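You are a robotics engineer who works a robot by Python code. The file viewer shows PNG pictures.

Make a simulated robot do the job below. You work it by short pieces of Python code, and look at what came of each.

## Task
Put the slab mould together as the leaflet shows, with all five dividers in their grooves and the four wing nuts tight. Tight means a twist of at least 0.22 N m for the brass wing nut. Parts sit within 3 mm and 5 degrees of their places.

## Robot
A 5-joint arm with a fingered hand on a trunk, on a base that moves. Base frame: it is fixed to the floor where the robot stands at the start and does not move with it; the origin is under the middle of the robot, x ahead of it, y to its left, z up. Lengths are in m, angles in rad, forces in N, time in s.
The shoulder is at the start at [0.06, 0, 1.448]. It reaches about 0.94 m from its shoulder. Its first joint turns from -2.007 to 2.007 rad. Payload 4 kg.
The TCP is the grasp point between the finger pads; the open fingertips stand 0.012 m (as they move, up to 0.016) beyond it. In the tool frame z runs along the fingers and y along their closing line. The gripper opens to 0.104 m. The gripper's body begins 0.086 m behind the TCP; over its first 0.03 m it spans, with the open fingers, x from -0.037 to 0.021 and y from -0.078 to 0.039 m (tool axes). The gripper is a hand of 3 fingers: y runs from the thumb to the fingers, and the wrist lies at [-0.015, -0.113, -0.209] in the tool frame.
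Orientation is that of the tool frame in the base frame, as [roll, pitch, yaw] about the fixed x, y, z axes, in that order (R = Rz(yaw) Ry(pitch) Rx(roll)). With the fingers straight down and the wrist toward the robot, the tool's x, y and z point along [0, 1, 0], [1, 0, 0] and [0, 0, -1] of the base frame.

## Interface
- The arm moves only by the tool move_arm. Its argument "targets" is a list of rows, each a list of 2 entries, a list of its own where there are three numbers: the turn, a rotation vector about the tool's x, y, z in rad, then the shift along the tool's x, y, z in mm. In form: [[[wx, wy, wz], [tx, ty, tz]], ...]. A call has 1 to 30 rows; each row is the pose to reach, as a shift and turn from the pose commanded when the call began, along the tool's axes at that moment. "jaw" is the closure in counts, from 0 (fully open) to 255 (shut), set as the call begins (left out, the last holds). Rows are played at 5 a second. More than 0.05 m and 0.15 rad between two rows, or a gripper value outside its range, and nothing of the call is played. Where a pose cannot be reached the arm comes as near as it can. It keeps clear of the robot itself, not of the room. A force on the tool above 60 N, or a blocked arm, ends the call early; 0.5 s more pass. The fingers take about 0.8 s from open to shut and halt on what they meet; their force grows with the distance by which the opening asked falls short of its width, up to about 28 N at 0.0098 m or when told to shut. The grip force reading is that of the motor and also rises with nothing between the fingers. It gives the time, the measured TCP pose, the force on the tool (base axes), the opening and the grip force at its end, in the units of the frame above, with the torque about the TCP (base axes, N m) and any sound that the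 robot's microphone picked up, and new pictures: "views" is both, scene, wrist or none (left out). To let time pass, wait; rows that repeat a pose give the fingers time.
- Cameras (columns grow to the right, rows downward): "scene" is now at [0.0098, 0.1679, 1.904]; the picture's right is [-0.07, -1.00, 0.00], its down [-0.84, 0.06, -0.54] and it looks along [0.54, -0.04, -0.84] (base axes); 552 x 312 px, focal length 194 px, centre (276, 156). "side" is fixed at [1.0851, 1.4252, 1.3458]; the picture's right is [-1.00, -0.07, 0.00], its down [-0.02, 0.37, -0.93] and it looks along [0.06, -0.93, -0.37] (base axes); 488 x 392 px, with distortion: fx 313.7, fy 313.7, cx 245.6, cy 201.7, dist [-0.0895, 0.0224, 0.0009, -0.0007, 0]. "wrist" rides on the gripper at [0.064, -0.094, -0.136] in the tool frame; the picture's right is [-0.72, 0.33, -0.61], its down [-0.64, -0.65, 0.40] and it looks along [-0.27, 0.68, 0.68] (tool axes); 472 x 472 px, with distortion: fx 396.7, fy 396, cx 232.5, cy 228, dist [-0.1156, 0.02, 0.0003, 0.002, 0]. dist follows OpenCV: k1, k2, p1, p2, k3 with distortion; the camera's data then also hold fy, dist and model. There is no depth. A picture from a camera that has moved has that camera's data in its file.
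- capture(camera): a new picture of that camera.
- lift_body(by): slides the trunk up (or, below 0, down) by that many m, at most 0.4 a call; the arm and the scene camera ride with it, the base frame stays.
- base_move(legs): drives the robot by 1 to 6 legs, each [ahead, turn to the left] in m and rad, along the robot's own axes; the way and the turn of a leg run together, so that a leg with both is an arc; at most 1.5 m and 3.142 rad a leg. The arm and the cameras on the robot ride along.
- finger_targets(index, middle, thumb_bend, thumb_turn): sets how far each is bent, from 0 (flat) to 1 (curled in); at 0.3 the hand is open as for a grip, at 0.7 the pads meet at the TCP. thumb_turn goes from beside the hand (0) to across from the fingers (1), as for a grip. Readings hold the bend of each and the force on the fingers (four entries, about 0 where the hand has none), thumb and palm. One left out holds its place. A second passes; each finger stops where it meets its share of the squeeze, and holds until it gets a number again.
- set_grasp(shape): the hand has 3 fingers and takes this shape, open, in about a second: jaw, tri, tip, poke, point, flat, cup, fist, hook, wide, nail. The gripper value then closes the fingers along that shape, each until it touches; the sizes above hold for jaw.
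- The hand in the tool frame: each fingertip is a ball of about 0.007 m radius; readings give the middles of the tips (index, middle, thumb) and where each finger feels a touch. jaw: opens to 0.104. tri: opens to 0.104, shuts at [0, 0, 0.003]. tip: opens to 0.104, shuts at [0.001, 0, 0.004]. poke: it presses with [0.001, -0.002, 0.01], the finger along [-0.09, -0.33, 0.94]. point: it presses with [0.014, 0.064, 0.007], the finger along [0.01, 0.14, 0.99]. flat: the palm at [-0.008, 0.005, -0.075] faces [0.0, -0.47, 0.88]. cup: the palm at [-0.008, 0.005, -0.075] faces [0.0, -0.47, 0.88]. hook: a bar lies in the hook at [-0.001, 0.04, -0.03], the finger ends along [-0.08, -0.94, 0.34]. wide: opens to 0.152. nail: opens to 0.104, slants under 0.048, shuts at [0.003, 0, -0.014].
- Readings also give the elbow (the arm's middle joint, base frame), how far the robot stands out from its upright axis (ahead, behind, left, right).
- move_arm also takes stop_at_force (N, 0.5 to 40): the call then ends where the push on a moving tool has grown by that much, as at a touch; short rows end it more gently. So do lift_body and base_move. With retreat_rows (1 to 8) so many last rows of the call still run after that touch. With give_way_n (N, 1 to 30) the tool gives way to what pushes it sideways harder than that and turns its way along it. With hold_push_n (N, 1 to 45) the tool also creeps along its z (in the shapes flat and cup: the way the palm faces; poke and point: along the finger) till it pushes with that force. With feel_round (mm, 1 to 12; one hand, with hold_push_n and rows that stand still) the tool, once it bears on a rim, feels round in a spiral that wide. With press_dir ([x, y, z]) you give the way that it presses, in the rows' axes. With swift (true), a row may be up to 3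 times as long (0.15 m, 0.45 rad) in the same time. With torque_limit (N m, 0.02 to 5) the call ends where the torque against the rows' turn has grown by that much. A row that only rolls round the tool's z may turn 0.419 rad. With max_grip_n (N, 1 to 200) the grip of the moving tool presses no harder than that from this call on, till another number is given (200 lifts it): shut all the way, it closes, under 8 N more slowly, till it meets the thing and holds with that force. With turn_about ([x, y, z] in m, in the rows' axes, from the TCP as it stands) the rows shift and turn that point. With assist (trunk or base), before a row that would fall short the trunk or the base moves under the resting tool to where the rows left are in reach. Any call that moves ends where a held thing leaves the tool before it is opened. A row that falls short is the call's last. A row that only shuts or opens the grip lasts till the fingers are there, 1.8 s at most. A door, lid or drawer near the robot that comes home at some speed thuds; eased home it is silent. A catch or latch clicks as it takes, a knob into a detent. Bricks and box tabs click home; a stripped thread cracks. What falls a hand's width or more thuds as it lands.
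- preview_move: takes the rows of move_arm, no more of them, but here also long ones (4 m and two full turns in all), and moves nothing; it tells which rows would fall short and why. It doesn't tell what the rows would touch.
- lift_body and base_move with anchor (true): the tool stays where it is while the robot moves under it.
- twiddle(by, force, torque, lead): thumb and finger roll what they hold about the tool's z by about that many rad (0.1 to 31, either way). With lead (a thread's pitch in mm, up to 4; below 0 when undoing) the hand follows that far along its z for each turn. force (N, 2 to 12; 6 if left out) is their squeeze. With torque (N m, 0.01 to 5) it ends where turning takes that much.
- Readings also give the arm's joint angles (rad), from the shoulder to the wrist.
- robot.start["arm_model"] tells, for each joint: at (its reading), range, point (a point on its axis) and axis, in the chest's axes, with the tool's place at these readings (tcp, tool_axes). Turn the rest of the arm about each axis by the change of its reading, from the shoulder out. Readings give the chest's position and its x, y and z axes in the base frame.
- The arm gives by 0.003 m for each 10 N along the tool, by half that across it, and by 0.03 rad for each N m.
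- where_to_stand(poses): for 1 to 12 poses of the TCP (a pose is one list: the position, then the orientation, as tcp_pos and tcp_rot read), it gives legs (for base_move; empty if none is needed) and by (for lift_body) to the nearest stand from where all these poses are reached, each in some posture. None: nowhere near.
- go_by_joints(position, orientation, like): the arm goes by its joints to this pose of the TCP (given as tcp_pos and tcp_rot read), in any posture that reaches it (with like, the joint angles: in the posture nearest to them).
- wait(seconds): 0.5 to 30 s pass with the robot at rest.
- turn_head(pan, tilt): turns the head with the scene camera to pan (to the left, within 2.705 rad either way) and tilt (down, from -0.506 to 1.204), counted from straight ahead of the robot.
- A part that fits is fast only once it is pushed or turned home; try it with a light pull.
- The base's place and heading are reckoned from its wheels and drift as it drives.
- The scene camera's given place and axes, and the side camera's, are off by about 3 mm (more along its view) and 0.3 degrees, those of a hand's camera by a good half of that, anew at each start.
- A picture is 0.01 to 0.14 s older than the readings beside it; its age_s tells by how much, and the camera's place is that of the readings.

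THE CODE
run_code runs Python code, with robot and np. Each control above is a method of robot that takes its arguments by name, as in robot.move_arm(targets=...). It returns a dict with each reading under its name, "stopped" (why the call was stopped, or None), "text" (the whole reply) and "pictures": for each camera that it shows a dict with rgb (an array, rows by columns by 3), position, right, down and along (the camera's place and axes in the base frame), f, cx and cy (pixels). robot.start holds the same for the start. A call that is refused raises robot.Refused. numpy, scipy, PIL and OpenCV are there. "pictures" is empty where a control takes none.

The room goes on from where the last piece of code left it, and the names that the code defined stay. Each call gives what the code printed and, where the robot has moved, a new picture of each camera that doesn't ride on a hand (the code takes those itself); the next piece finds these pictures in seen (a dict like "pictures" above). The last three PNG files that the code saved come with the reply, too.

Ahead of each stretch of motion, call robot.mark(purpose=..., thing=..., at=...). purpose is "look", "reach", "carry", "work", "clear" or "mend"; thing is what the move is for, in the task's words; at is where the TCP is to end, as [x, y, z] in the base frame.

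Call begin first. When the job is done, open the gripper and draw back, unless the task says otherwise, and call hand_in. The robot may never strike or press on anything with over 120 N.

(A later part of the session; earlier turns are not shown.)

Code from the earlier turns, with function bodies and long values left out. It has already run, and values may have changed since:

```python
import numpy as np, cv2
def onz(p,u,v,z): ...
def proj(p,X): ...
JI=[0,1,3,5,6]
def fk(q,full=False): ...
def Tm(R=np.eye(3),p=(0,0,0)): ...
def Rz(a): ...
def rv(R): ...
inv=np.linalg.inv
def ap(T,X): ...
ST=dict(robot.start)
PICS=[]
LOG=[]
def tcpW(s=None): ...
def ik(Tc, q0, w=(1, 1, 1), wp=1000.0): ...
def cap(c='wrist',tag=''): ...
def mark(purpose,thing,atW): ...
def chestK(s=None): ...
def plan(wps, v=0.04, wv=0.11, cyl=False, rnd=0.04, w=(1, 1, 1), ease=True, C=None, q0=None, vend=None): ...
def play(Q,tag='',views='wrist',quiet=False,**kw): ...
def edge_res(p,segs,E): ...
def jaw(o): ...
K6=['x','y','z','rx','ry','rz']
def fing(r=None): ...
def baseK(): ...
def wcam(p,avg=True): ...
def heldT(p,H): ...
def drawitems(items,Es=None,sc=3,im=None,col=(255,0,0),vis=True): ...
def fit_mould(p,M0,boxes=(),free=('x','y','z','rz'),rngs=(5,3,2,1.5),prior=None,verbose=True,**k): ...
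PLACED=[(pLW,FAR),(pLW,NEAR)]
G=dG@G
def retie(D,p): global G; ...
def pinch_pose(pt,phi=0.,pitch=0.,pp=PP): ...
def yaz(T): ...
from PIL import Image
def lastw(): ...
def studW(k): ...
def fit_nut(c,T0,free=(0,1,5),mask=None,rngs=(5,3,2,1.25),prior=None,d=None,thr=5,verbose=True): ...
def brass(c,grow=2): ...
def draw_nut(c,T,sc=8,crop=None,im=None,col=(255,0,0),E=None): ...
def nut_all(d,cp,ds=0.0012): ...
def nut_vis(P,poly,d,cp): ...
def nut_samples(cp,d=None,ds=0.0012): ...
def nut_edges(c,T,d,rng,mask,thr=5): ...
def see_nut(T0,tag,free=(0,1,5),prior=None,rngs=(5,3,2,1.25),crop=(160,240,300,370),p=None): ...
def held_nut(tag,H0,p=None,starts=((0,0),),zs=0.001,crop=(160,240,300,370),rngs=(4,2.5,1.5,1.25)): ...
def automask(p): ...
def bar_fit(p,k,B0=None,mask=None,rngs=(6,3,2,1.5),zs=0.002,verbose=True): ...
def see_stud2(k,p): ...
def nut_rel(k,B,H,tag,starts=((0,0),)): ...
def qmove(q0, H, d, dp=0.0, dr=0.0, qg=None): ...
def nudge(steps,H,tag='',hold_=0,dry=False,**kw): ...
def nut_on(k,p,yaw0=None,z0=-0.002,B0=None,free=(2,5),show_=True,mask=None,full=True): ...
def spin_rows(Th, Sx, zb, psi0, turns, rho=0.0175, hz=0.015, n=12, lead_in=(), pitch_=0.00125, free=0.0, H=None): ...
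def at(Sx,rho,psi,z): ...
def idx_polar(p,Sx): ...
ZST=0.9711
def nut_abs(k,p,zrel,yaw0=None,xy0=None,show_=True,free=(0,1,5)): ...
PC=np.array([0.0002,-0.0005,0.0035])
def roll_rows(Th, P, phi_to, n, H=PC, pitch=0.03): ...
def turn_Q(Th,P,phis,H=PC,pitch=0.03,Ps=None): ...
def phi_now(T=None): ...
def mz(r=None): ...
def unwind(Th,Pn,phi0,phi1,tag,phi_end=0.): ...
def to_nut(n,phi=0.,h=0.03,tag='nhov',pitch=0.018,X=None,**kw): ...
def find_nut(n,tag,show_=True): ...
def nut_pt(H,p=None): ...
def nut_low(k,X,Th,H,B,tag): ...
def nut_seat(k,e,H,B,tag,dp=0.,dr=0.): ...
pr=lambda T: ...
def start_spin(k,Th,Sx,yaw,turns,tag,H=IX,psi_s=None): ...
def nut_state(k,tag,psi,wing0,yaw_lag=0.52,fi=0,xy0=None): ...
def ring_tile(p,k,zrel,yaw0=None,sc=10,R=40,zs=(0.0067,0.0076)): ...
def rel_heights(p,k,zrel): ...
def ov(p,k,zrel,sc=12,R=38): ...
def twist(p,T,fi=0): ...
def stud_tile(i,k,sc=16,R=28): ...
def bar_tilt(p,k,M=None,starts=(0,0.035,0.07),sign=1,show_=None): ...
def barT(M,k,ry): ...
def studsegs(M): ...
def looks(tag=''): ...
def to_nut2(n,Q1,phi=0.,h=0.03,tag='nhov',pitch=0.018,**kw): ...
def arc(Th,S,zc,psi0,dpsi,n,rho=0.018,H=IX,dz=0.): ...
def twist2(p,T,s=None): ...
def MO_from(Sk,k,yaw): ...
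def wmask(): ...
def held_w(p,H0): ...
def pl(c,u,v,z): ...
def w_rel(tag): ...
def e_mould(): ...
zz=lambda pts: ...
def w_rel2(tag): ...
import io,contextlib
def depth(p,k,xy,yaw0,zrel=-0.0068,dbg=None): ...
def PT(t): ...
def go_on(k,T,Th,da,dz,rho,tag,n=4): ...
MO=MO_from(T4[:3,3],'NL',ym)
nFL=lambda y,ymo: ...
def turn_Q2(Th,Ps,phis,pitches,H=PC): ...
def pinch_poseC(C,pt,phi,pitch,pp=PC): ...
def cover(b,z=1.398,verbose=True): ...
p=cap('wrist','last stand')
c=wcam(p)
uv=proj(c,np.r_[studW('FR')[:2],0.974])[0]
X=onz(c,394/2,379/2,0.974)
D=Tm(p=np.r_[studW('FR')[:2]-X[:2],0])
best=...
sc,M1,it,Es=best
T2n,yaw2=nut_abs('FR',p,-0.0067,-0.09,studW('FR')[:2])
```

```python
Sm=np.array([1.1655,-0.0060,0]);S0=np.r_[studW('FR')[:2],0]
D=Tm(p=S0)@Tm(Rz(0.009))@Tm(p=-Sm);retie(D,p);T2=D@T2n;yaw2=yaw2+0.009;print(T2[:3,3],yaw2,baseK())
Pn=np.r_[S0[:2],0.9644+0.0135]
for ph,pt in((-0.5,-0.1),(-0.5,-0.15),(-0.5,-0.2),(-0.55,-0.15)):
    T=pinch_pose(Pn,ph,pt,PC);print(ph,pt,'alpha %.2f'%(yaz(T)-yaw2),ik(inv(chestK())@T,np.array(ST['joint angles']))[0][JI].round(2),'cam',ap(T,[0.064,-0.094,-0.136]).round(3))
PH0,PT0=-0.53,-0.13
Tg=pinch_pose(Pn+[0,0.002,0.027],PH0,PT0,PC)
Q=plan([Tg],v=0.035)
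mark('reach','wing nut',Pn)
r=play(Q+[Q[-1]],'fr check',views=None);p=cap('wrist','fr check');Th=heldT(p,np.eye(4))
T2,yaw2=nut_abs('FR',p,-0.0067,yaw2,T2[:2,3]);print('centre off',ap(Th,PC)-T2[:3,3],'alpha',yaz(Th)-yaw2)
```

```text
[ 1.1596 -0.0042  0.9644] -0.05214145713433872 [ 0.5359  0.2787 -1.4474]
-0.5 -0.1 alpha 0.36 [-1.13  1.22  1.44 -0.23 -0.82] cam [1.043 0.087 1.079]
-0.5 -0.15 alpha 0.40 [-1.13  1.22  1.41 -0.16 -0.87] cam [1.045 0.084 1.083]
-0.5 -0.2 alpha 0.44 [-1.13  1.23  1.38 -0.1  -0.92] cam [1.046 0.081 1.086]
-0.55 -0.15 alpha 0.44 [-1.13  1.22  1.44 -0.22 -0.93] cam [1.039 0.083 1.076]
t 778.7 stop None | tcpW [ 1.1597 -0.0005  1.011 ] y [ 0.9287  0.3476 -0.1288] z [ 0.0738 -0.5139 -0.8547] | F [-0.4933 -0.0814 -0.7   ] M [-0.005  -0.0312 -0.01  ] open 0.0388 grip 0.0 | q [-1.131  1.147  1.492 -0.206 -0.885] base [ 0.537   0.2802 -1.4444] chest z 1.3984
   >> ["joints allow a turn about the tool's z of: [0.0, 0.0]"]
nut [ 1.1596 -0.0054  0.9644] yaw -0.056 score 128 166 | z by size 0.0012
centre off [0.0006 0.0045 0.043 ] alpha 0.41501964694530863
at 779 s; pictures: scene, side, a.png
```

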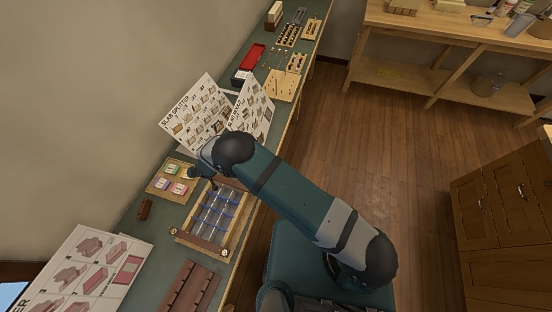

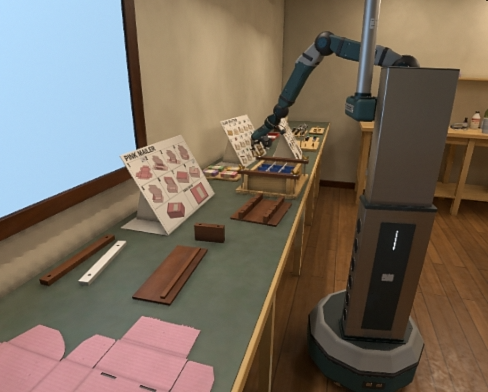

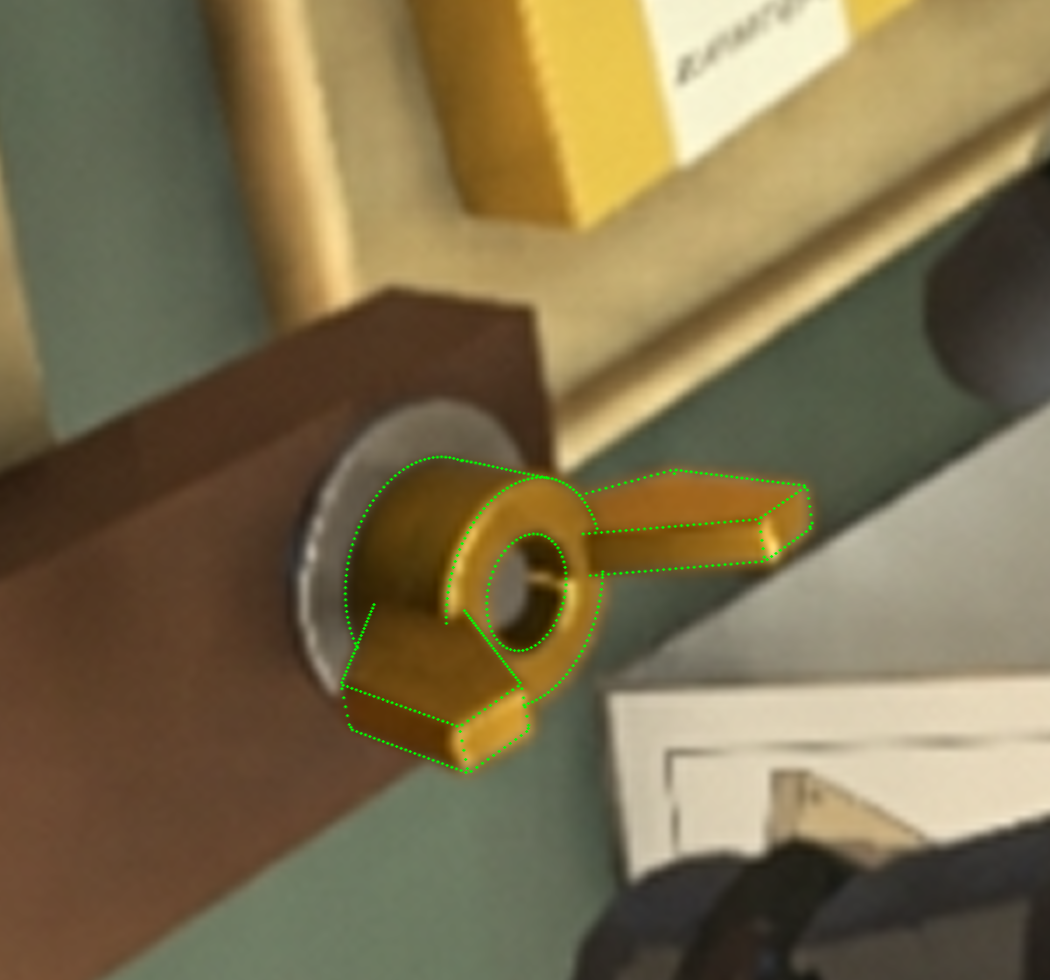

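```python
def down_to(T,Th,ph,pt,tag):
    Pn=T[:3,3]+[0,0,0.0135];Pc=ap(Th,PC);d=Pn-Pc
    Ps=[Pc+d*[0.6,0.6,0.2],Pc+d*[1,1,0.55],Pc+d*[1,1,0.85],Pn]
    Q=turn_Q2(Th,Ps,[ph]*4,[pt]*4);r=play(Q+[Q[-1]],tag,views=None,quiet=True);Th=tcpW(r)
    print('centre off',(ap(Th,PC)-T[:3,3]).round(4),'touch',r.get('touch'),r['finger forces'],r['stopped']);return r
def twist_to(k,T,yaw,ph0,ph1,pt,tag,close=False,step=0.055):
    q0=np.array(ST['joint angles']);Tq=chestK()@fk(q0);Pq=ap(Tq,PC);n=max(1,int(np.ceil(abs(ph1-ph0)/step)))
    phis=([ph0] if close else [])+list(np.linspace(ph0,ph1,n+1)[1:])
    Q=turn_Q2(Tq,[Pq]*len(phis),phis,[pt]*len(phis)) if close else None
    if not close:   # go on from the commanded pose, not from the strained one
        Q=turn_Q2(Tq,[Pq]*(len(phis)+1),[ph0]+phis,[pt]*(len(phis)+1))[1:]
    mark('work','wing nut',Pq)
    r=play(Q+[Q[-1]]*2,tag,views=None,**(dict(jaw=jaw(0.018)) if close else {}));fing(r)
    p=cap('wrist',tag);Th=heldT(p,np.eye(4));best=None;c=wcam(p);mk=~brass(c,1)
    for y in np.arange(yaw+0.05,yaz(Th)-0.45,-0.1):
        o=fit_nut(c,Tm(Rz(y),T[:3,3]),mask=mk,verbose=False)
        if best is None or o[1]>best[1]: best=o
    if best is None: best=(T,)
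    Tn,yn=nut_abs(k,p,T[2,3]-ZST,np.arctan2(best[0][1,0],best[0][0,0]),best[0][:2,3])
    print('turned %.3f'%(yaw-yn),'alpha %.3f'%(yaz(Th)-yn),'centre off',(ap(Th,PC)-Tn[:3,3]).round(4));twist2(p,Tn,r);return Tn,yn,Th
r=down_to(T2,Th,PH0,PT0,'fr check')
off_=ap(tcpW(r),PC)-T2[:3,3]
assert not r['stopped'] and np.hypot(*off_[:2])<0.003 and max(r['finger forces'])<3
T2,yaw2,Th=twist_to('FR',T2,yaw2,PH0,-0.24,PT0,'fr twist',close=True)
```

```text
>> ["joints allow a turn about the tool's z of: [0.0, 0.0]"]
centre off [-0.0001 -0.0006  0.0116] touch None [0.1, 0.2, 0.0, 0.0, 0.0, 0.0] None
t 782.1 stop None | tcpW [ 1.1639 -0.0011  0.9826] y [ 0.9912  0.0222 -0.1305] z [-0.1216 -0.2367 -0.9639] | F [ 4.9843 12.7827  2.6   ] M [0.1053 0.0377 0.04  ] open 0.0166 grip 2.6 | q [-1.105  1.246  1.288  0.049 -0.454] base [ 0.5369  0.2804 -1.4444] chest z 1.398
   >> ['mean force: [5.15, 6.71, 1.59]', 'touch: [[-0.0017, 0.0055, 0.0067], -, [0.0012, -0.0025, 0.0049]]', "joints allow a turn about the tool's z of: [0.0, 0.0]"]
bend [0.71, 1.0, 0.65, 1.0] ff [15.2, 0.1, 0.0, 0.0, 10.0, 0.0] tips [[0.0027, 0.0072, 0.0011], [-0.0093, -0.0023, -0.06], [-0.0019, -0.0039, -0.0021]] touch [[-0.0017, 0.0055, 0.0067], None, [0.0012, -0.0025, 0.0049]]
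nut [ 1.1603 -0.0053  0.9644] yaw -0.125 score 73 105 | z by size 0.0003
turned 0.069 alpha 0.146 centre off [0.0026 0.0041 0.0148]
twist by wrist torque 0.048
at 782 s; pictures: scene, side, a.png
```

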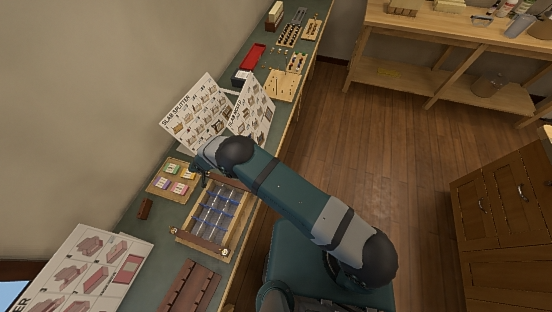

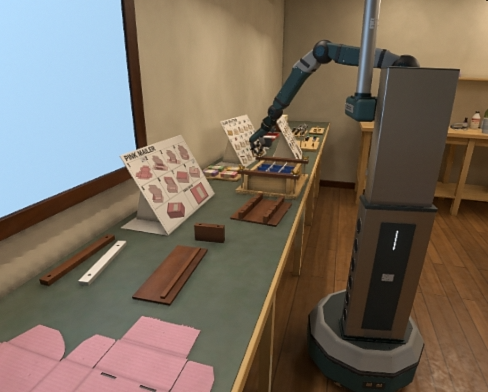

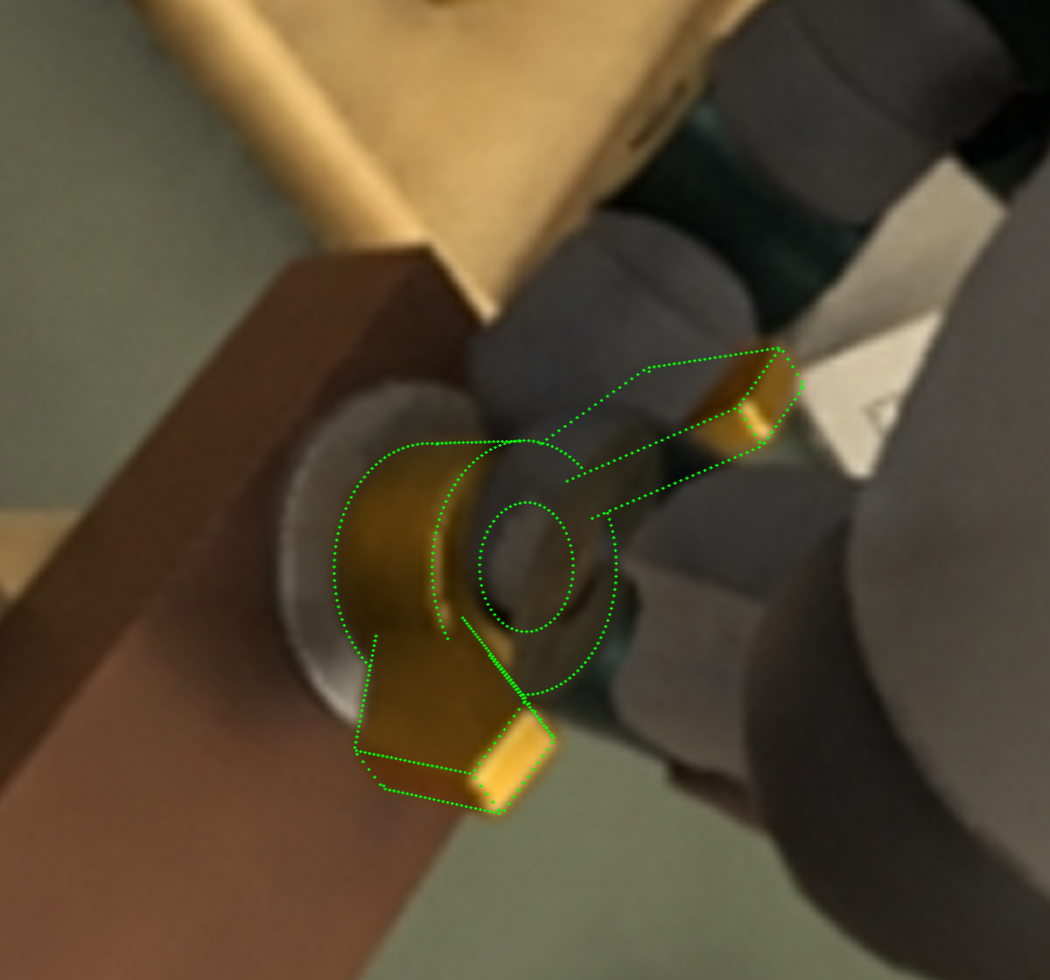

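```python
mark('mend','wing nut',T2[:3,3]+[0,0,0.014])
q0=np.array(ST['joint angles']);Tq=chestK()@fk(q0);Pq=ap(Tq,PC)
Q=turn_Q2(Tq,[Pq,Pq+[0,0,0.008],Pq+[0,0,0.019],Pq+[0,0,0.025]],[-0.24,-0.26,-0.30,-0.36],[PT0,PT0,-0.12,-0.10])[1:]
r=play(Q,'fr again',views=None);fing(r);Th=tcpW(r)
Pc=ap(Th,PC);Pn=T2[:3,3]+[0,0,0.0105];PH0,PT0=-0.53,-0.05;print(Pc-T2[:3,3])
Ps=[Pc*[1,1,0]+[0,0,Pc[2]+0.001],Pn+[0,0.001,0.026],Pn+[0,0.001,0.021],Pn+[0,0.0005,0.012],Pn+[0,0,0.005],Pn+[0,0,0.0015]]
Q=turn_Q2(Th,Ps,[-0.42,-0.49,-0.53,-0.53,-0.53,-0.53],[-0.08,-0.06,-0.05,-0.05,-0.05,-0.05])
r=play(Q+[Q[-1]],'fr again',views=None,jaw=jaw(0.04));fing(r)
p=cap('wrist','fr again');Th=heldT(p,np.eye(4));T2,yaw2=nut_abs('FR',p,-0.0067,yaw2,T2[:2,3]);print('centre off',ap(Th,PC)-T2[:3,3],'alpha',yaz(Th)-yaw2)
```

```text
t 783.4 stop stopped in row 3: the held thing left the tool; the commanded pose is now the measured one | tcpW [ 1.1611 -0.0073  1.004 ] y [ 0.9852  0.1329 -0.108 ] z [-0.057  -0.3404 -0.9385] | F [-1.0355  0.1331 -0.2   ] M [ 0.0033 -0.0197  0.01  ] open 0.0187 grip 0.0 | q [-1.108  1.178  1.386 -0.04  -0.599] base [ 0.5369  0.28   -1.4474] chest z 1.3976
   >> ["joints allow a turn about the tool's z of: [0.0, 0.0]", 'stopped in row 3: the held thing left the tool; the commanded pose is now the measured one']
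bend [0.63, 0.93, 0.63, 1.0] ff [0.0, 0.0, 0.1, 0.0, 0.1, 0.0] tips [[0.0005, 0.0166, 0.004], [-0.0089, -0.0046, -0.0483], [-0.0004, -0.0164, 0.0028]] touch None
[ 0.0002 -0.0031  0.0363]
t 784.8 stop None | tcpW [ 1.1589 -0.0009  0.9781] y [ 0.955   0.2921 -0.0514] z [ 0.1051 -0.4954 -0.8623] | F [ 0.7395 -0.182   0.4   ] M [-0.0034 -0.0411  0.01  ] open 0.0399 grip 0.0 | q [-1.126  1.229  1.471 -0.325 -0.81 ] base [ 0.537   0.2801 -1.4454] chest z 1.3976
   >> ["joints allow a turn about the tool's z of: [0.0, 0.0]"]
bend [0.55, 0.93, 0.56, 1.0] ff [0.0, 0.1, 0.0, 0.0, 0.1, 0.0] tips [[0.0001, 0.0262, 0.0037], [-0.0093, -0.0038, -0.0468], [-0.0006, -0.0279, 0.0033]] touch None
nut [ 1.158  -0.0043  0.9644] yaw 0.001 score 48 88 | z by size -0.0014
centre off [0.0011 0.0024 0.011 ] alpha 0.2964991052857469
at 785 s; pictures: scene, side, a.png
```

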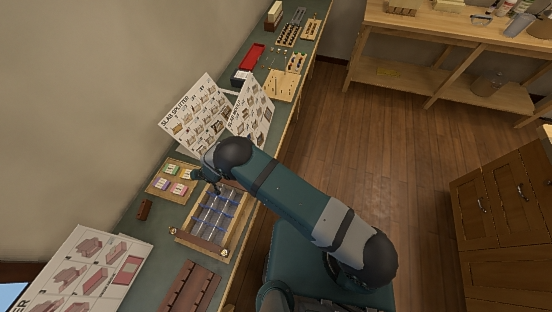

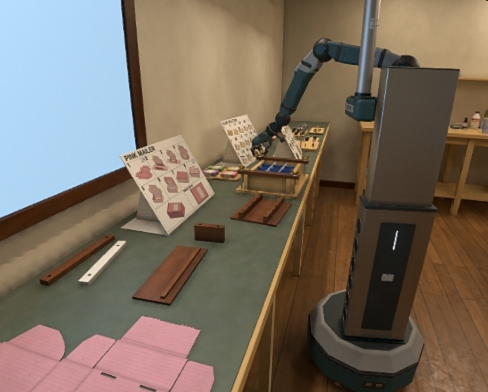

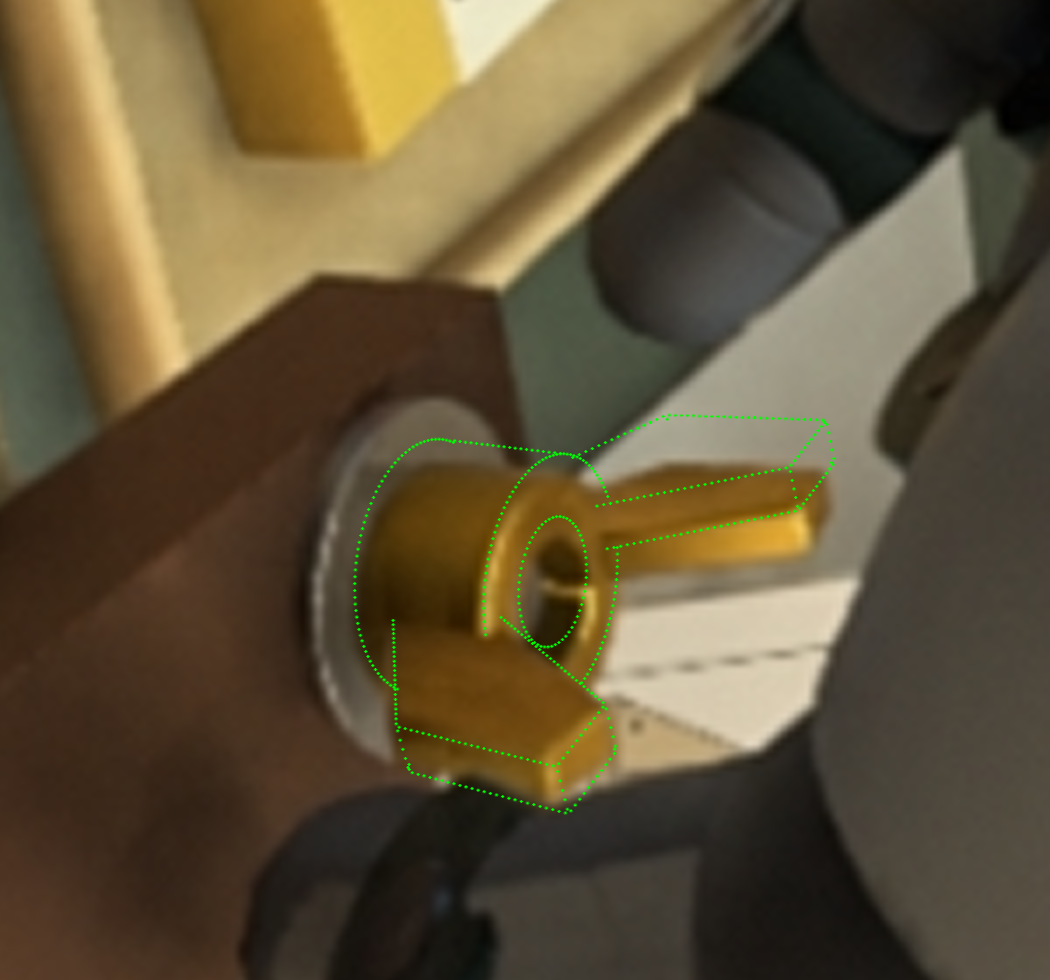

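```python
def nut_best(k,p,xy,yaws,zrel=-0.0067,rad=0.002):
    c=wcam(p);mk=~brass(c,1);best=None
    for dx,dy in((0,0),(rad,0),(-rad,0),(0,rad),(0,-rad),(rad,rad),(-rad,-rad),(rad,-rad),(-rad,rad)):
        for y in yaws:
            o=fit_nut(c,Tm(Rz(y),np.r_[xy[0]+dx,xy[1]+dy,ZST+zrel]),mask=mk,rngs=(5,3,2,1.25),verbose=False)
            if best is None or o[1]>best[1]: best=o
    T=best[0];yaw=np.arctan2(T[1,0],T[0,0]);print('nut',T[:3,3],'yaw %.3f'%yaw,'score',best[1],len(best[2]))
    u0=proj(c,T[:3,3])[0].astype(int);cr=(max(0,u0[0]-60),max(0,u0[1]-80),max(0,u0[0]-60)+150,min(472,u0[1]+60))
    Image.fromarray(draw_nut(c,T,7,col=(0,255,0),crop=cr)).save('a.png');return T,yaw
T2,yaw2=nut_best('FR',p,[1.160,-0.005],(-0.05,-0.15));print('centre off',ap(Th,PC)-T2[:3,3],'alpha',yaz(Th)-yaw2)
```

```text
nut [ 1.1574 -0.0055  0.9644] yaw -0.127 score 107 148
centre off [0.0017 0.0036 0.011 ] alpha 0.42465009039853296
at 785 s; pictures: a.png
```

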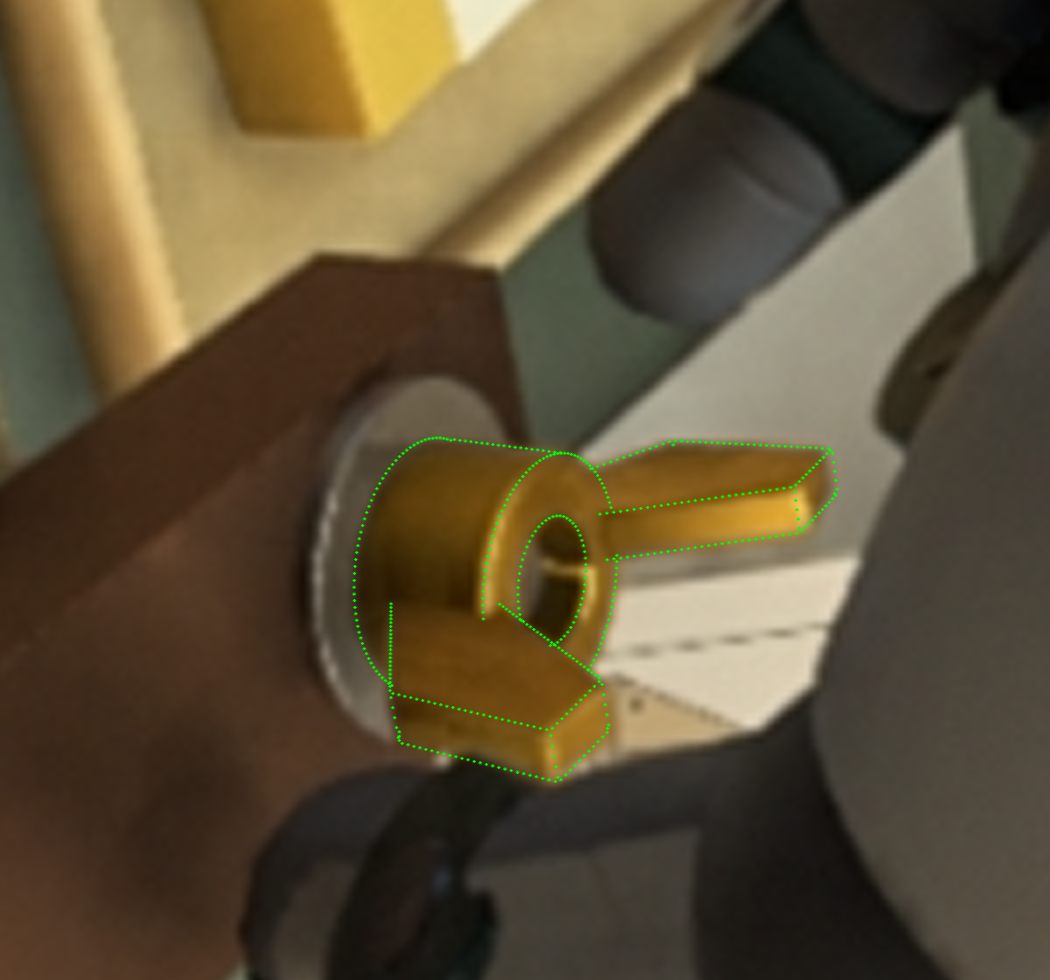

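```python
def twist_to(k,T,yaw,ph0,ph1,pt,tag,close=False,step=0.055,shift=(0,0,0),pt1=None):
    q0=np.array(ST['joint angles']);Tq=chestK()@fk(q0);Pq=ap(Tq,PC);n=max(1,int(np.ceil(abs(ph1-ph0)/step)));sh=np.array(shift,float)
    phis=[ph0]+([ph0] if close else [])+list(np.linspace(ph0,ph1,n+1)[1:]);pts=np.linspace(pt,pt if pt1 is None else pt1,len(phis))
    Q=turn_Q2(Tq,[Pq]+[Pq+sh]*(len(phis)-1),phis,pts)[1:]
    mark('work','wing nut',Pq+sh)
    r=play(Q+[Q[-1]]*2,tag,views=None,**(dict(jaw=jaw(0.018)) if close else {}));fing(r)
    p=cap('wrist',tag);Th=heldT(p,np.eye(4))
    Tn,yn=nut_best(k,p,T[:2,3],np.arange(yaw+0.03,min(yaw-0.02,yaz(Th)-0.35),-0.13))
    print('turned %.3f'%(yaw-yn),'alpha %.3f'%(yaz(Th)-yn),'centre off',(ap(Th,PC)-Tn[:3,3]).round(4));twist2(p,Tn,r);return Tn,yn,Th
T2,yaw2,Th=twist_to('FR',T2,yaw2,PH0,-0.27,PT0,'fr twist2',close=True,shift=(-0.0015,-0.004,-0.002))
```

```text
t 786.9 stop None | tcpW [ 1.1576 -0.0044  0.9762] y [ 0.9986  0.0151 -0.0497] z [-0.0439 -0.2658 -0.963 ] | F [-4.4627 -4.8923  0.4   ] M [ 0.0277 -0.1677  0.18  ] open 0.02 grip 8.2 | q [-1.101  1.237  1.372 -0.115 -0.454] base [ 0.5369  0.2801 -1.4454] chest z 1.3976
   >> ['mean force: [-4.55, -4.1, -0.04]', 'touch: [[0.0009, 0.0117, 0.006], -, [-0.0016, -0.0174, -0.0002]]', "joints allow a turn about the tool's z of: [0.0, 0.0]"]
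bend [0.68, 1.0, 0.62, 1.0] ff [7.6, 0.1, 0.1, 0.0, 12.1, 0.0] tips [[0.0011, 0.0111, 0.0024], [-0.0081, -0.0031, -0.0595], [-0.0052, -0.0192, 0.0033]] touch [[0.0009, 0.0117, 0.006], None, [-0.0016, -0.0174, -0.0002]]
nut [ 1.1578 -0.0058  0.9644] yaw -0.148 score 97 115
turned 0.021 alpha 0.163 centre off [-0.0004  0.0015  0.0086]
twist by wrist torque 0.187
at 787 s; pictures: scene, side, a.png
```

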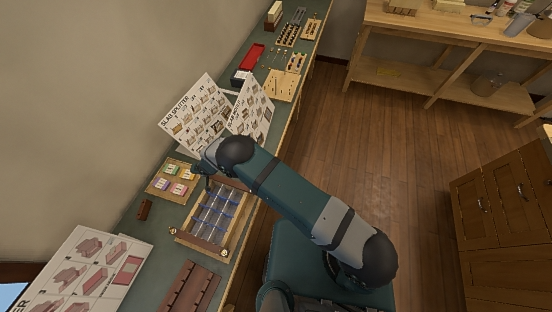

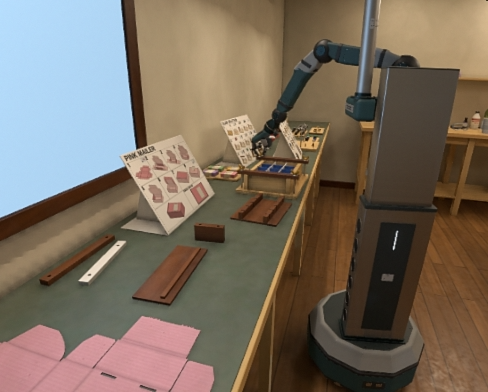

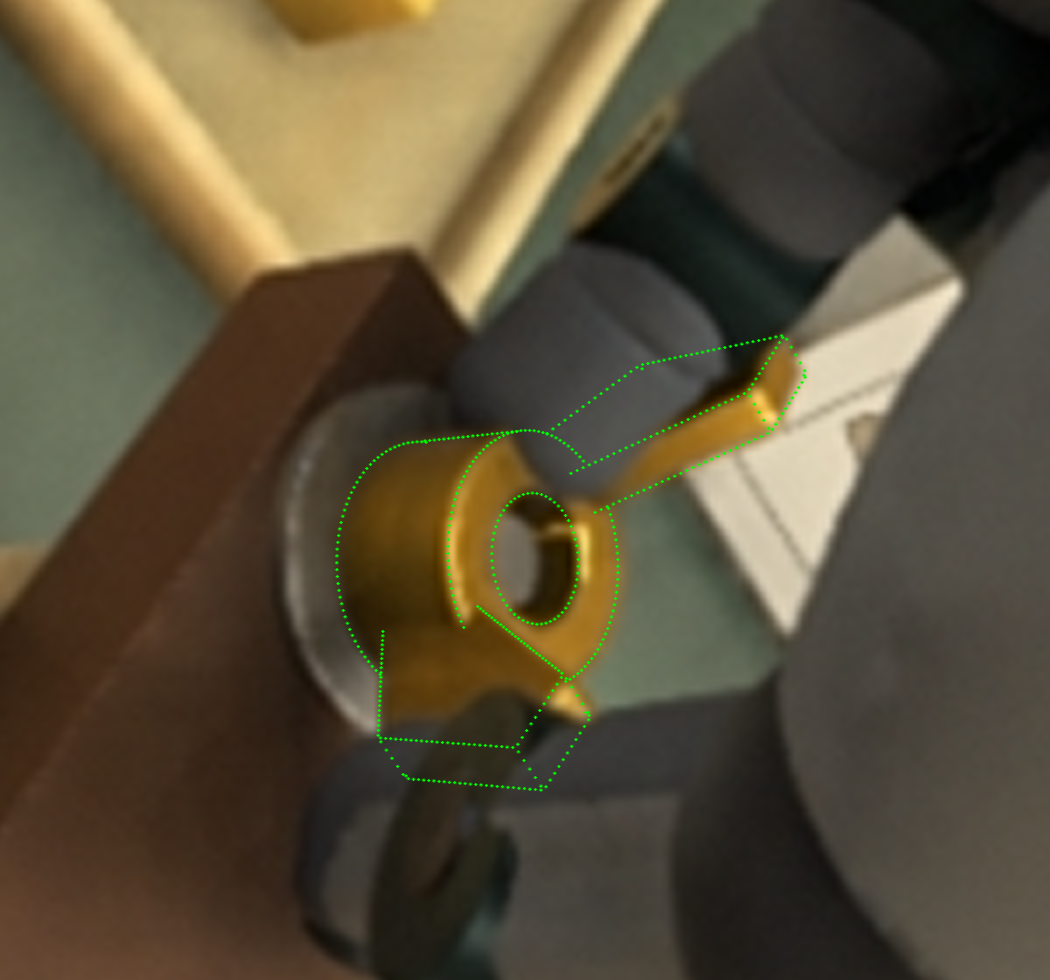

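```python
p=lastw();c=wcam(p);mk=~brass(c,1)
def rel(p,T,prt=True):
    c=wcam(p);mk=~brass(c,1);d=T[:3,3]-c['position'];d/=abs(d[2]);res=[]
    for dz in np.arange(-0.004,0.0041,0.001):
        T0=T.copy();T0[:3,3]=T[:3,3]-d*dz;o=fit_nut(c,T0,mask=mk,rngs=(2,1.25),verbose=False);res.append((o[1],dz,o[0]))
    print([(s,round(z,4)) for s,z,_ in res]);Tb=max(res,key=lambda x:x[0])[2];Th=heldT(p,np.eye(4))
    for nm,TT in(('given z',T),('best z',Tb)):
        print(nm,[ap(inv(TT),ap(Th,tp)).round(4) for tp in np.array(p['st']['fingertips'])[[0,2]]],'touch',[None if t is None else ap(inv(TT),ap(Th,t)).round(4) for t in (p['st'].get('touch') or [None]*3)][::2])
    return Tb
Tb=rel(p,T2)
for q_ in [x for x in PICS if x['cam']=='wrist' and x['tag'] in('fr again','fr check')]:
    with contextlib.redirect_stdout(io.StringIO()): Tq_,_=nut_best('FR',q_,[1.159,-0.005],(-0.06,-0.13))
    print(q_['tag']);rel(q_,Tq_)
im=cv2.resize(c['rgb'],None,fx=4,fy=4,interpolation=cv2.INTER_CUBIC)
for tp in np.array(ST['fingertips'])[[0,2]]:
    X=ap(Th,tp);uv=proj(c,X)[0]+0.5;d=np.linalg.norm(X-c['position']);cv2.circle(im,(int(uv[0]*4),int(uv[1]*4)),int(4*396*0.007/d),(0,255,0),1)
Image.fromarray(im[900:1600,550:1250]).save('a.png')
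```

```text
[(np.int64(72), np.float64(-0.004)), (np.int64(77), np.float64(-0.003)), (np.int64(85), np.float64(-0.002)), (np.int64(92), np.float64(-0.001)), (np.int64(97), np.float64(0.0)), (np.int64(94), np.float64(0.001)), (np.int64(86), np.float64(0.002)), (np.int64(76), np.float64(0.003)), (np.int64(70), np.float64(0.004))]
given z [array([0.0106, 0.0044, 0.0089]), array([-0.0182, -0.0067,  0.0111])] touch [array([0.0112, 0.0034, 0.0054]), array([-0.017 , -0.0021,  0.0134])]
best z [array([0.0106, 0.0044, 0.0089]), array([-0.0182, -0.0067,  0.0111])] touch [array([0.0112, 0.0034, 0.0054]), array([-0.017 , -0.0021,  0.0134])]
fr check
[(np.int64(101), np.float64(-0.004)), (np.int64(112), np.float64(-0.003)), (np.int64(115), np.float64(-0.002)), (np.int64(126), np.float64(-0.001)), (np.int64(128), np.float64(0.0)), (np.int64(139), np.float64(0.001)), (np.int64(135), np.float64(0.002)), (np.int64(132), np.float64(0.003)), (np.int64(113), np.float64(0.004))]
given z [array([0.0264, 0.0152, 0.0383]), array([-0.0241, -0.0067,  0.0467])] touch [None, None]
best z [array([0.0273, 0.0147, 0.0373]), array([-0.0232, -0.0074,  0.0457])] touch [None, None]
fr again
[(np.int64(78), np.float64(-0.004)), (np.int64(83), np.float64(-0.003)), (np.int64(97), np.float64(-0.002)), (np.int64(106), np.float64(-0.001)), (np.int64(107), np.float64(0.0)), (np.int64(104), np.float64(0.001)), (np.int64(100), np.float64(0.002)), (np.int64(88), np.float64(0.003)), (np.int64(76), np.float64(0.004))]
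given z [array([0.0256, 0.0146, 0.0095]), array([-0.0235, -0.008 ,  0.013 ])] touch [None, None]
best z [array([0.0256, 0.0146, 0.0095]), array([-0.0235, -0.008 ,  0.013 ])] touch [None, None]
at 787 s; pictures: a.png
```

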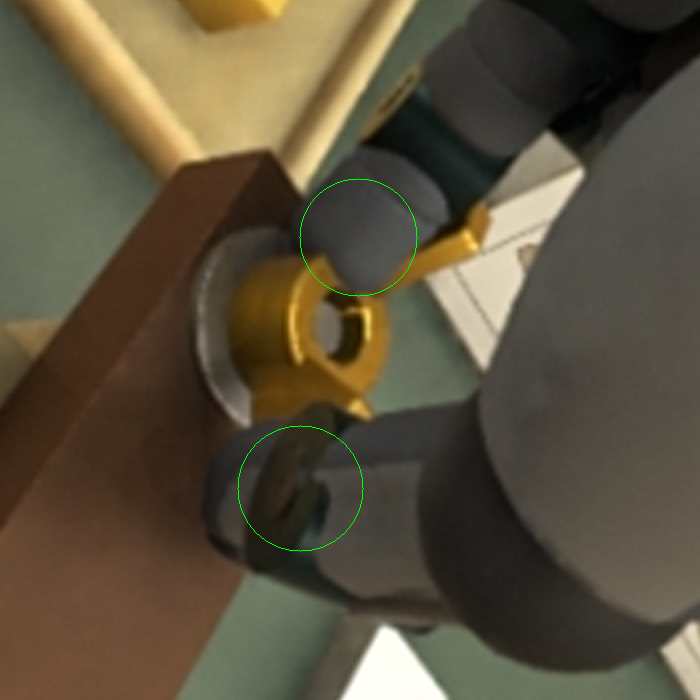

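```python
T2,yaw2,Th=twist_to('FR',T2,yaw2,-0.27,-0.14,PT0,'fr twist3',shift=(0.001,0,0.0008),step=0.045)
Tb=rel(lastw(),T2)
```

```text
t 788.4 stop None | tcpW [ 1.1613 -0.0044  0.9764] y [ 0.9855 -0.1614 -0.0521] z [-0.073  -0.1266 -0.9893] | F [ 0.0953  8.6308 -0.1   ] M [0.0378 0.0164 0.03  ] open 0.017 grip 4.0 | q [-1.089  1.244  1.333 -0.044 -0.241] base [ 0.537   0.2802 -1.4454] chest z 1.3981
   >> ['mean force: [0.57, 6.47, -0.25]', 'touch: [[-0.0015, 0.0117, 0.0026], -, [0.0013, -0.0082, 0.0015]]', "joints allow a turn about the tool's z of: [0.0, 0.0]"]
bend [0.7, 1.0, 0.64, 1.0] ff [6.6, 0.0, 0.0, 0.1, 5.9, 0.0] tips [[0.0017, 0.0084, 0.0024], [-0.0081, -0.0031, -0.0595], [0.004, -0.0119, 0.002]] touch [[-0.0015, 0.0117, 0.0026], None, [0.0013, -0.0082, 0.0015]]
nut [ 1.16   -0.0064  0.9644] yaw -0.145 score 31 39
turned -0.003 alpha -0.019 centre off [0.0012 0.0024 0.0088]
twist by wrist torque 0.044
[(np.int64(32), np.float64(-0.004)), (np.int64(32), np.float64(-0.003)), (np.int64(31), np.float64(-0.002)), (np.int64(30), np.float64(-0.001)), (np.int64(31), np.float64(0.0)), (np.int64(30), np.float64(0.001)), (np.int64(26), np.float64(0.002)), (np.int64(24), np.float64(0.003)), (np.int64(23), np.float64(0.004))]
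given z [array([0.0098, 0.0041, 0.0092]), array([-0.0104,  0.0068,  0.0103])] touch [array([0.013 , 0.0008, 0.0093]), array([-0.0067,  0.0041,  0.011 ])]
best z [array([0.0066, 0.0068, 0.0132]), array([-0.0137,  0.0089,  0.0143])] touch [array([0.01  , 0.0036, 0.0133]), array([-0.0099,  0.0063,  0.015 ])]
at 788 s; pictures: scene, side, a.png
```

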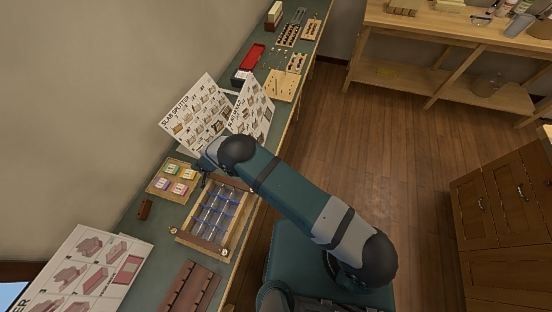

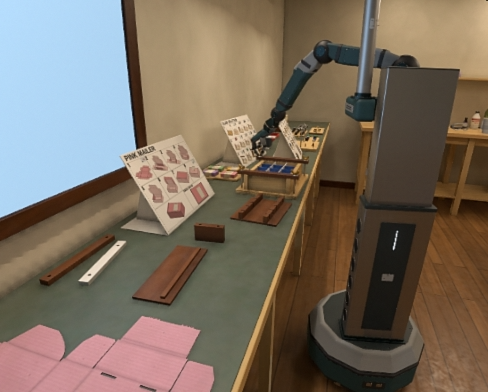

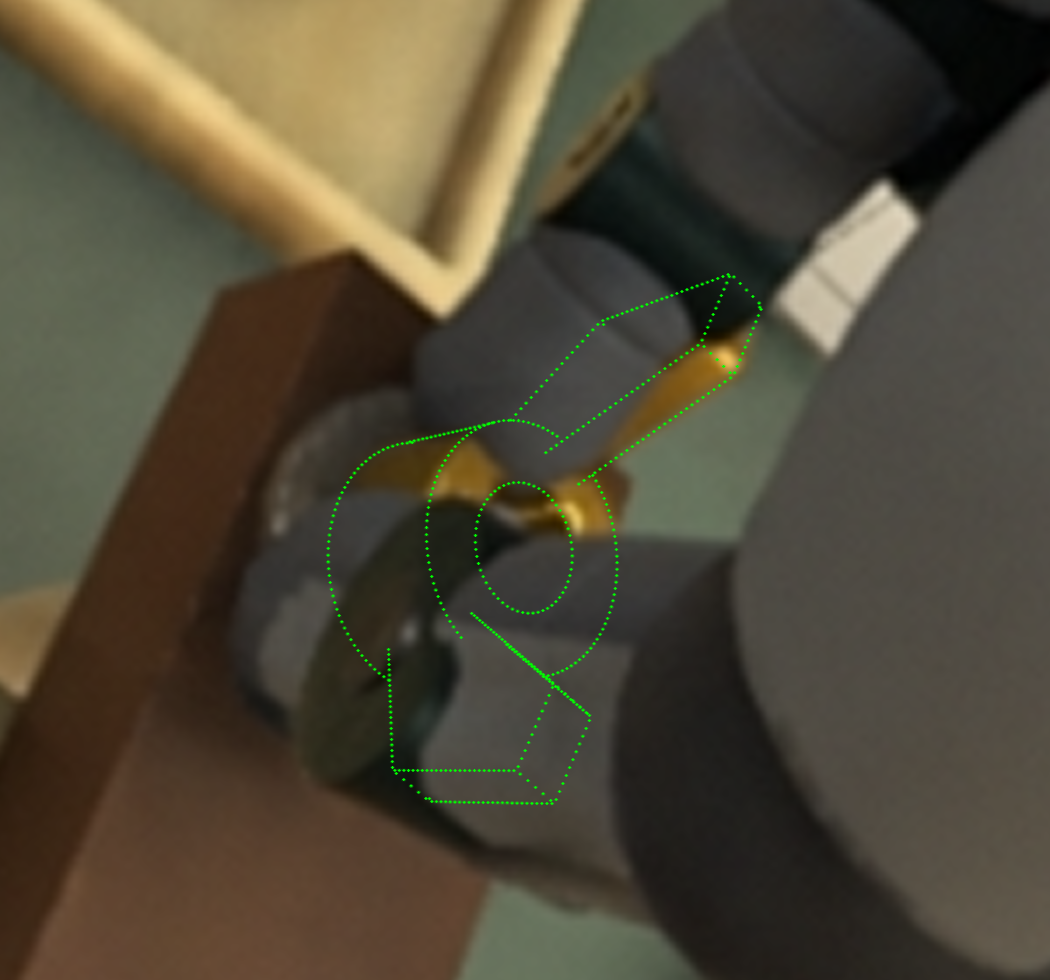

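```python
for P,T in PLACED:
    b=P.box(T,0.);print(type(P).__name__,getattr(P,'name',''),T[:3,3].round(4),'lo',np.round(b[1],4),'hi',np.round(b[2],4),'x',T[:3,0].round(1))
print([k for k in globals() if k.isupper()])
for t,s in LOG[-140:]:
    if 'tcp_pos' in s and s.get('touch'):
        F=np.array(s.get('mean force',s['wrist_force']));print(t,s['time_s'],'|F| %.1f'%np.hypot(*F[:2]),'Fz %.1f'%F[2],'ff',s['finger forces'][0],s['finger forces'][4],'Mz',s['wrist_torque'][2],s.get('sound',''))
```

```text
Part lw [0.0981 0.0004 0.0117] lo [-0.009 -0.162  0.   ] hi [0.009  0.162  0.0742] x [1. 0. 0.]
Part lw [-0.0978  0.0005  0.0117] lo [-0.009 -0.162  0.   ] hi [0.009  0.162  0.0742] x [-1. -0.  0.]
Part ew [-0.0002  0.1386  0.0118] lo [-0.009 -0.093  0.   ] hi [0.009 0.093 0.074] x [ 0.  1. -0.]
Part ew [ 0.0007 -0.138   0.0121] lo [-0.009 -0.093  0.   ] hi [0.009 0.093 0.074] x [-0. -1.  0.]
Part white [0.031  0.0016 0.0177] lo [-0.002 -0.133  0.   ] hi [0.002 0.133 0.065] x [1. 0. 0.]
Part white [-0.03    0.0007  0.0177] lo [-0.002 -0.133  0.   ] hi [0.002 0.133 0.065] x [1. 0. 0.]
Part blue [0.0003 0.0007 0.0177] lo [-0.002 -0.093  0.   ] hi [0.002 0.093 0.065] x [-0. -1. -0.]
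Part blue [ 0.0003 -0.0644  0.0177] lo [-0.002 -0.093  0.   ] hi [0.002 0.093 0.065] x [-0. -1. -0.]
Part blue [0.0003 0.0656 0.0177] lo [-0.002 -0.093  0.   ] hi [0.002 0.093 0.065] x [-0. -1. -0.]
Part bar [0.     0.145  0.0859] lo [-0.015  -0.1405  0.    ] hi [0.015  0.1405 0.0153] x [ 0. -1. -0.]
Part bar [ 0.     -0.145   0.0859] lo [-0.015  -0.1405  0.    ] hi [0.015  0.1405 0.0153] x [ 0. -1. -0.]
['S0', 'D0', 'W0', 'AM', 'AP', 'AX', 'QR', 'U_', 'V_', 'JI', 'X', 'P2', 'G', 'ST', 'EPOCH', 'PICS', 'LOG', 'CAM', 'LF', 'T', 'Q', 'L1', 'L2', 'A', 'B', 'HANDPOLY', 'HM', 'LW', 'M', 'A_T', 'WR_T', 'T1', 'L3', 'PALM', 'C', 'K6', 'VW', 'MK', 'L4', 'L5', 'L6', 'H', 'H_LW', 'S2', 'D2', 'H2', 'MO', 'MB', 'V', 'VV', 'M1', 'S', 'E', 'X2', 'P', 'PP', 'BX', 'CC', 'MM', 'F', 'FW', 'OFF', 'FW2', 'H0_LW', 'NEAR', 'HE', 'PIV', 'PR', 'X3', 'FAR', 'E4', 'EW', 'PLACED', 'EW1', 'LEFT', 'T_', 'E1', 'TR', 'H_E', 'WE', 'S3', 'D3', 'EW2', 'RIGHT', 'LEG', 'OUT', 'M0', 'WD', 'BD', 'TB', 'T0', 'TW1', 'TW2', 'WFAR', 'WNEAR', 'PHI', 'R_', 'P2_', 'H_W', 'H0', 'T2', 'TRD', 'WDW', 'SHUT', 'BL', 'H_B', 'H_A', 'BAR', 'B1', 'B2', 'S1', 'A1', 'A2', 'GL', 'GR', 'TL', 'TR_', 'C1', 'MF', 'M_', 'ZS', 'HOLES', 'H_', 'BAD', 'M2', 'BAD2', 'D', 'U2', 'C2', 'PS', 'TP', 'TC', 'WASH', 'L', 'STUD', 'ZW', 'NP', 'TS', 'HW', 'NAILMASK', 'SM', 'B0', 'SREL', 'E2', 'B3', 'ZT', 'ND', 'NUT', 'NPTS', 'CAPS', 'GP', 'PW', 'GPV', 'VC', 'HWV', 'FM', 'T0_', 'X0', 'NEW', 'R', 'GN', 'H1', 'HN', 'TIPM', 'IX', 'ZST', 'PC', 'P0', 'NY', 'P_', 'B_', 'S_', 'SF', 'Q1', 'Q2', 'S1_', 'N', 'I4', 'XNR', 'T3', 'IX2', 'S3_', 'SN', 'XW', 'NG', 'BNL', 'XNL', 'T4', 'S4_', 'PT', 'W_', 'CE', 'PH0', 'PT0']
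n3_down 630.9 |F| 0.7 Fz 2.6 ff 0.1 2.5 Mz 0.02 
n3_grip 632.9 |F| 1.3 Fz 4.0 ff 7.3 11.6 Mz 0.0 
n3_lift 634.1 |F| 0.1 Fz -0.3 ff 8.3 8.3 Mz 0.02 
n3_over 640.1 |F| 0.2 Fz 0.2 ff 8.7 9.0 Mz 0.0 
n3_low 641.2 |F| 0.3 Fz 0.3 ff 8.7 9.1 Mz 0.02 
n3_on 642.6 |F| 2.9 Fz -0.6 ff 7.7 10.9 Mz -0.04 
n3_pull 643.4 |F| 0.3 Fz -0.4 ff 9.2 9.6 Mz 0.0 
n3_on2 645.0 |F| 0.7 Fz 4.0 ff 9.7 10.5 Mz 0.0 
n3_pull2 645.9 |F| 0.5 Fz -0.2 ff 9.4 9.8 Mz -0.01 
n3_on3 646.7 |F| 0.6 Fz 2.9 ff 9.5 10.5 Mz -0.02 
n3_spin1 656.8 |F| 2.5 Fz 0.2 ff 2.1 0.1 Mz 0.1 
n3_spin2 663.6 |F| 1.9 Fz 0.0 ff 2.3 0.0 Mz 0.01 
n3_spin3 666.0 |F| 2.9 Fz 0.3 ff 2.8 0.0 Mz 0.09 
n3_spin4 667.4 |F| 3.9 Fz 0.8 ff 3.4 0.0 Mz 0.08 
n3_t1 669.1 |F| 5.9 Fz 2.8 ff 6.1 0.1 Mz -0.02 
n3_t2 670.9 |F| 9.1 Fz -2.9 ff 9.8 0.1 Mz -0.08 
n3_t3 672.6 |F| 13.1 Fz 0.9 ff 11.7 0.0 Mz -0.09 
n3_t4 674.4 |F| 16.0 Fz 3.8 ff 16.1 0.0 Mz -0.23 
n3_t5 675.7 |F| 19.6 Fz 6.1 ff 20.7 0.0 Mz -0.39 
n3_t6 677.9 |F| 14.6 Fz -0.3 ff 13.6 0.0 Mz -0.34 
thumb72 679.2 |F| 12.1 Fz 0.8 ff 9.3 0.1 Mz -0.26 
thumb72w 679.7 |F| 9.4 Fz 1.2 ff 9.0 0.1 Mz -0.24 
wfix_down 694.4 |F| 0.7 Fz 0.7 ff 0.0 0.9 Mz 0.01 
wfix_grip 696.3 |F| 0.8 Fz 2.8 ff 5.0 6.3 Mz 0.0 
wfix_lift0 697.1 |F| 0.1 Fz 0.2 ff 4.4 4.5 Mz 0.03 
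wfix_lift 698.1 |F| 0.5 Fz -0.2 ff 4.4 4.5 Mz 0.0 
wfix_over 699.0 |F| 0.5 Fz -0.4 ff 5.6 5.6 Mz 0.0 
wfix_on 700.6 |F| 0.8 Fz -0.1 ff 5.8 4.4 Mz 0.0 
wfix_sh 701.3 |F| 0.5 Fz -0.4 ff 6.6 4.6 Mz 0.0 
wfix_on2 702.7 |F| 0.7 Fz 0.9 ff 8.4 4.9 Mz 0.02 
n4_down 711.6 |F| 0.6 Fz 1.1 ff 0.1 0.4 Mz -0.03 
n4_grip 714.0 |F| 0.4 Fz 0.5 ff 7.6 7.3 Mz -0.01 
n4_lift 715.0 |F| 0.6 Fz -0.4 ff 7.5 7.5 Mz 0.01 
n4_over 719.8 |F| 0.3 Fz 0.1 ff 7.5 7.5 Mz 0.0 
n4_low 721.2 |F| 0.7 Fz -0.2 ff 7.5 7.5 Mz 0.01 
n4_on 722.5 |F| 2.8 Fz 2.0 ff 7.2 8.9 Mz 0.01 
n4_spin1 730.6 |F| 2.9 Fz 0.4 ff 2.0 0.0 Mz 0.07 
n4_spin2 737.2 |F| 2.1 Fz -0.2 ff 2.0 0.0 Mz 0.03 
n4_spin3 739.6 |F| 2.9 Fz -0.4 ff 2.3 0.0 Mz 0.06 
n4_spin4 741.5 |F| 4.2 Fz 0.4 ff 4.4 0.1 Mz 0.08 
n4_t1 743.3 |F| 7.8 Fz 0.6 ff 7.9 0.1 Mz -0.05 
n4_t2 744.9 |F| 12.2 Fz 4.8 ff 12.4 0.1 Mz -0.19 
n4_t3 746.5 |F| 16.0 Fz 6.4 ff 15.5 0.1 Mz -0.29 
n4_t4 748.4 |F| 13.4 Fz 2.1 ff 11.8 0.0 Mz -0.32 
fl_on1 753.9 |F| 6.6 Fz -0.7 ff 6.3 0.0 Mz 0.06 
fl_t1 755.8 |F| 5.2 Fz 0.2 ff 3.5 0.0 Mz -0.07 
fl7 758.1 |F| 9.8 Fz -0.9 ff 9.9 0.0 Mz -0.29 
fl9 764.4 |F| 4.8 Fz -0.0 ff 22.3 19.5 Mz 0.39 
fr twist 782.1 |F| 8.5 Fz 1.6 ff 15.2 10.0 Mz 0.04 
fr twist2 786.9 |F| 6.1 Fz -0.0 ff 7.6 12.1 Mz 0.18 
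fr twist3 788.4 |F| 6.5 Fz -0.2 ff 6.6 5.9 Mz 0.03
at 788 s; pictures: none, as the robot has not moved
```

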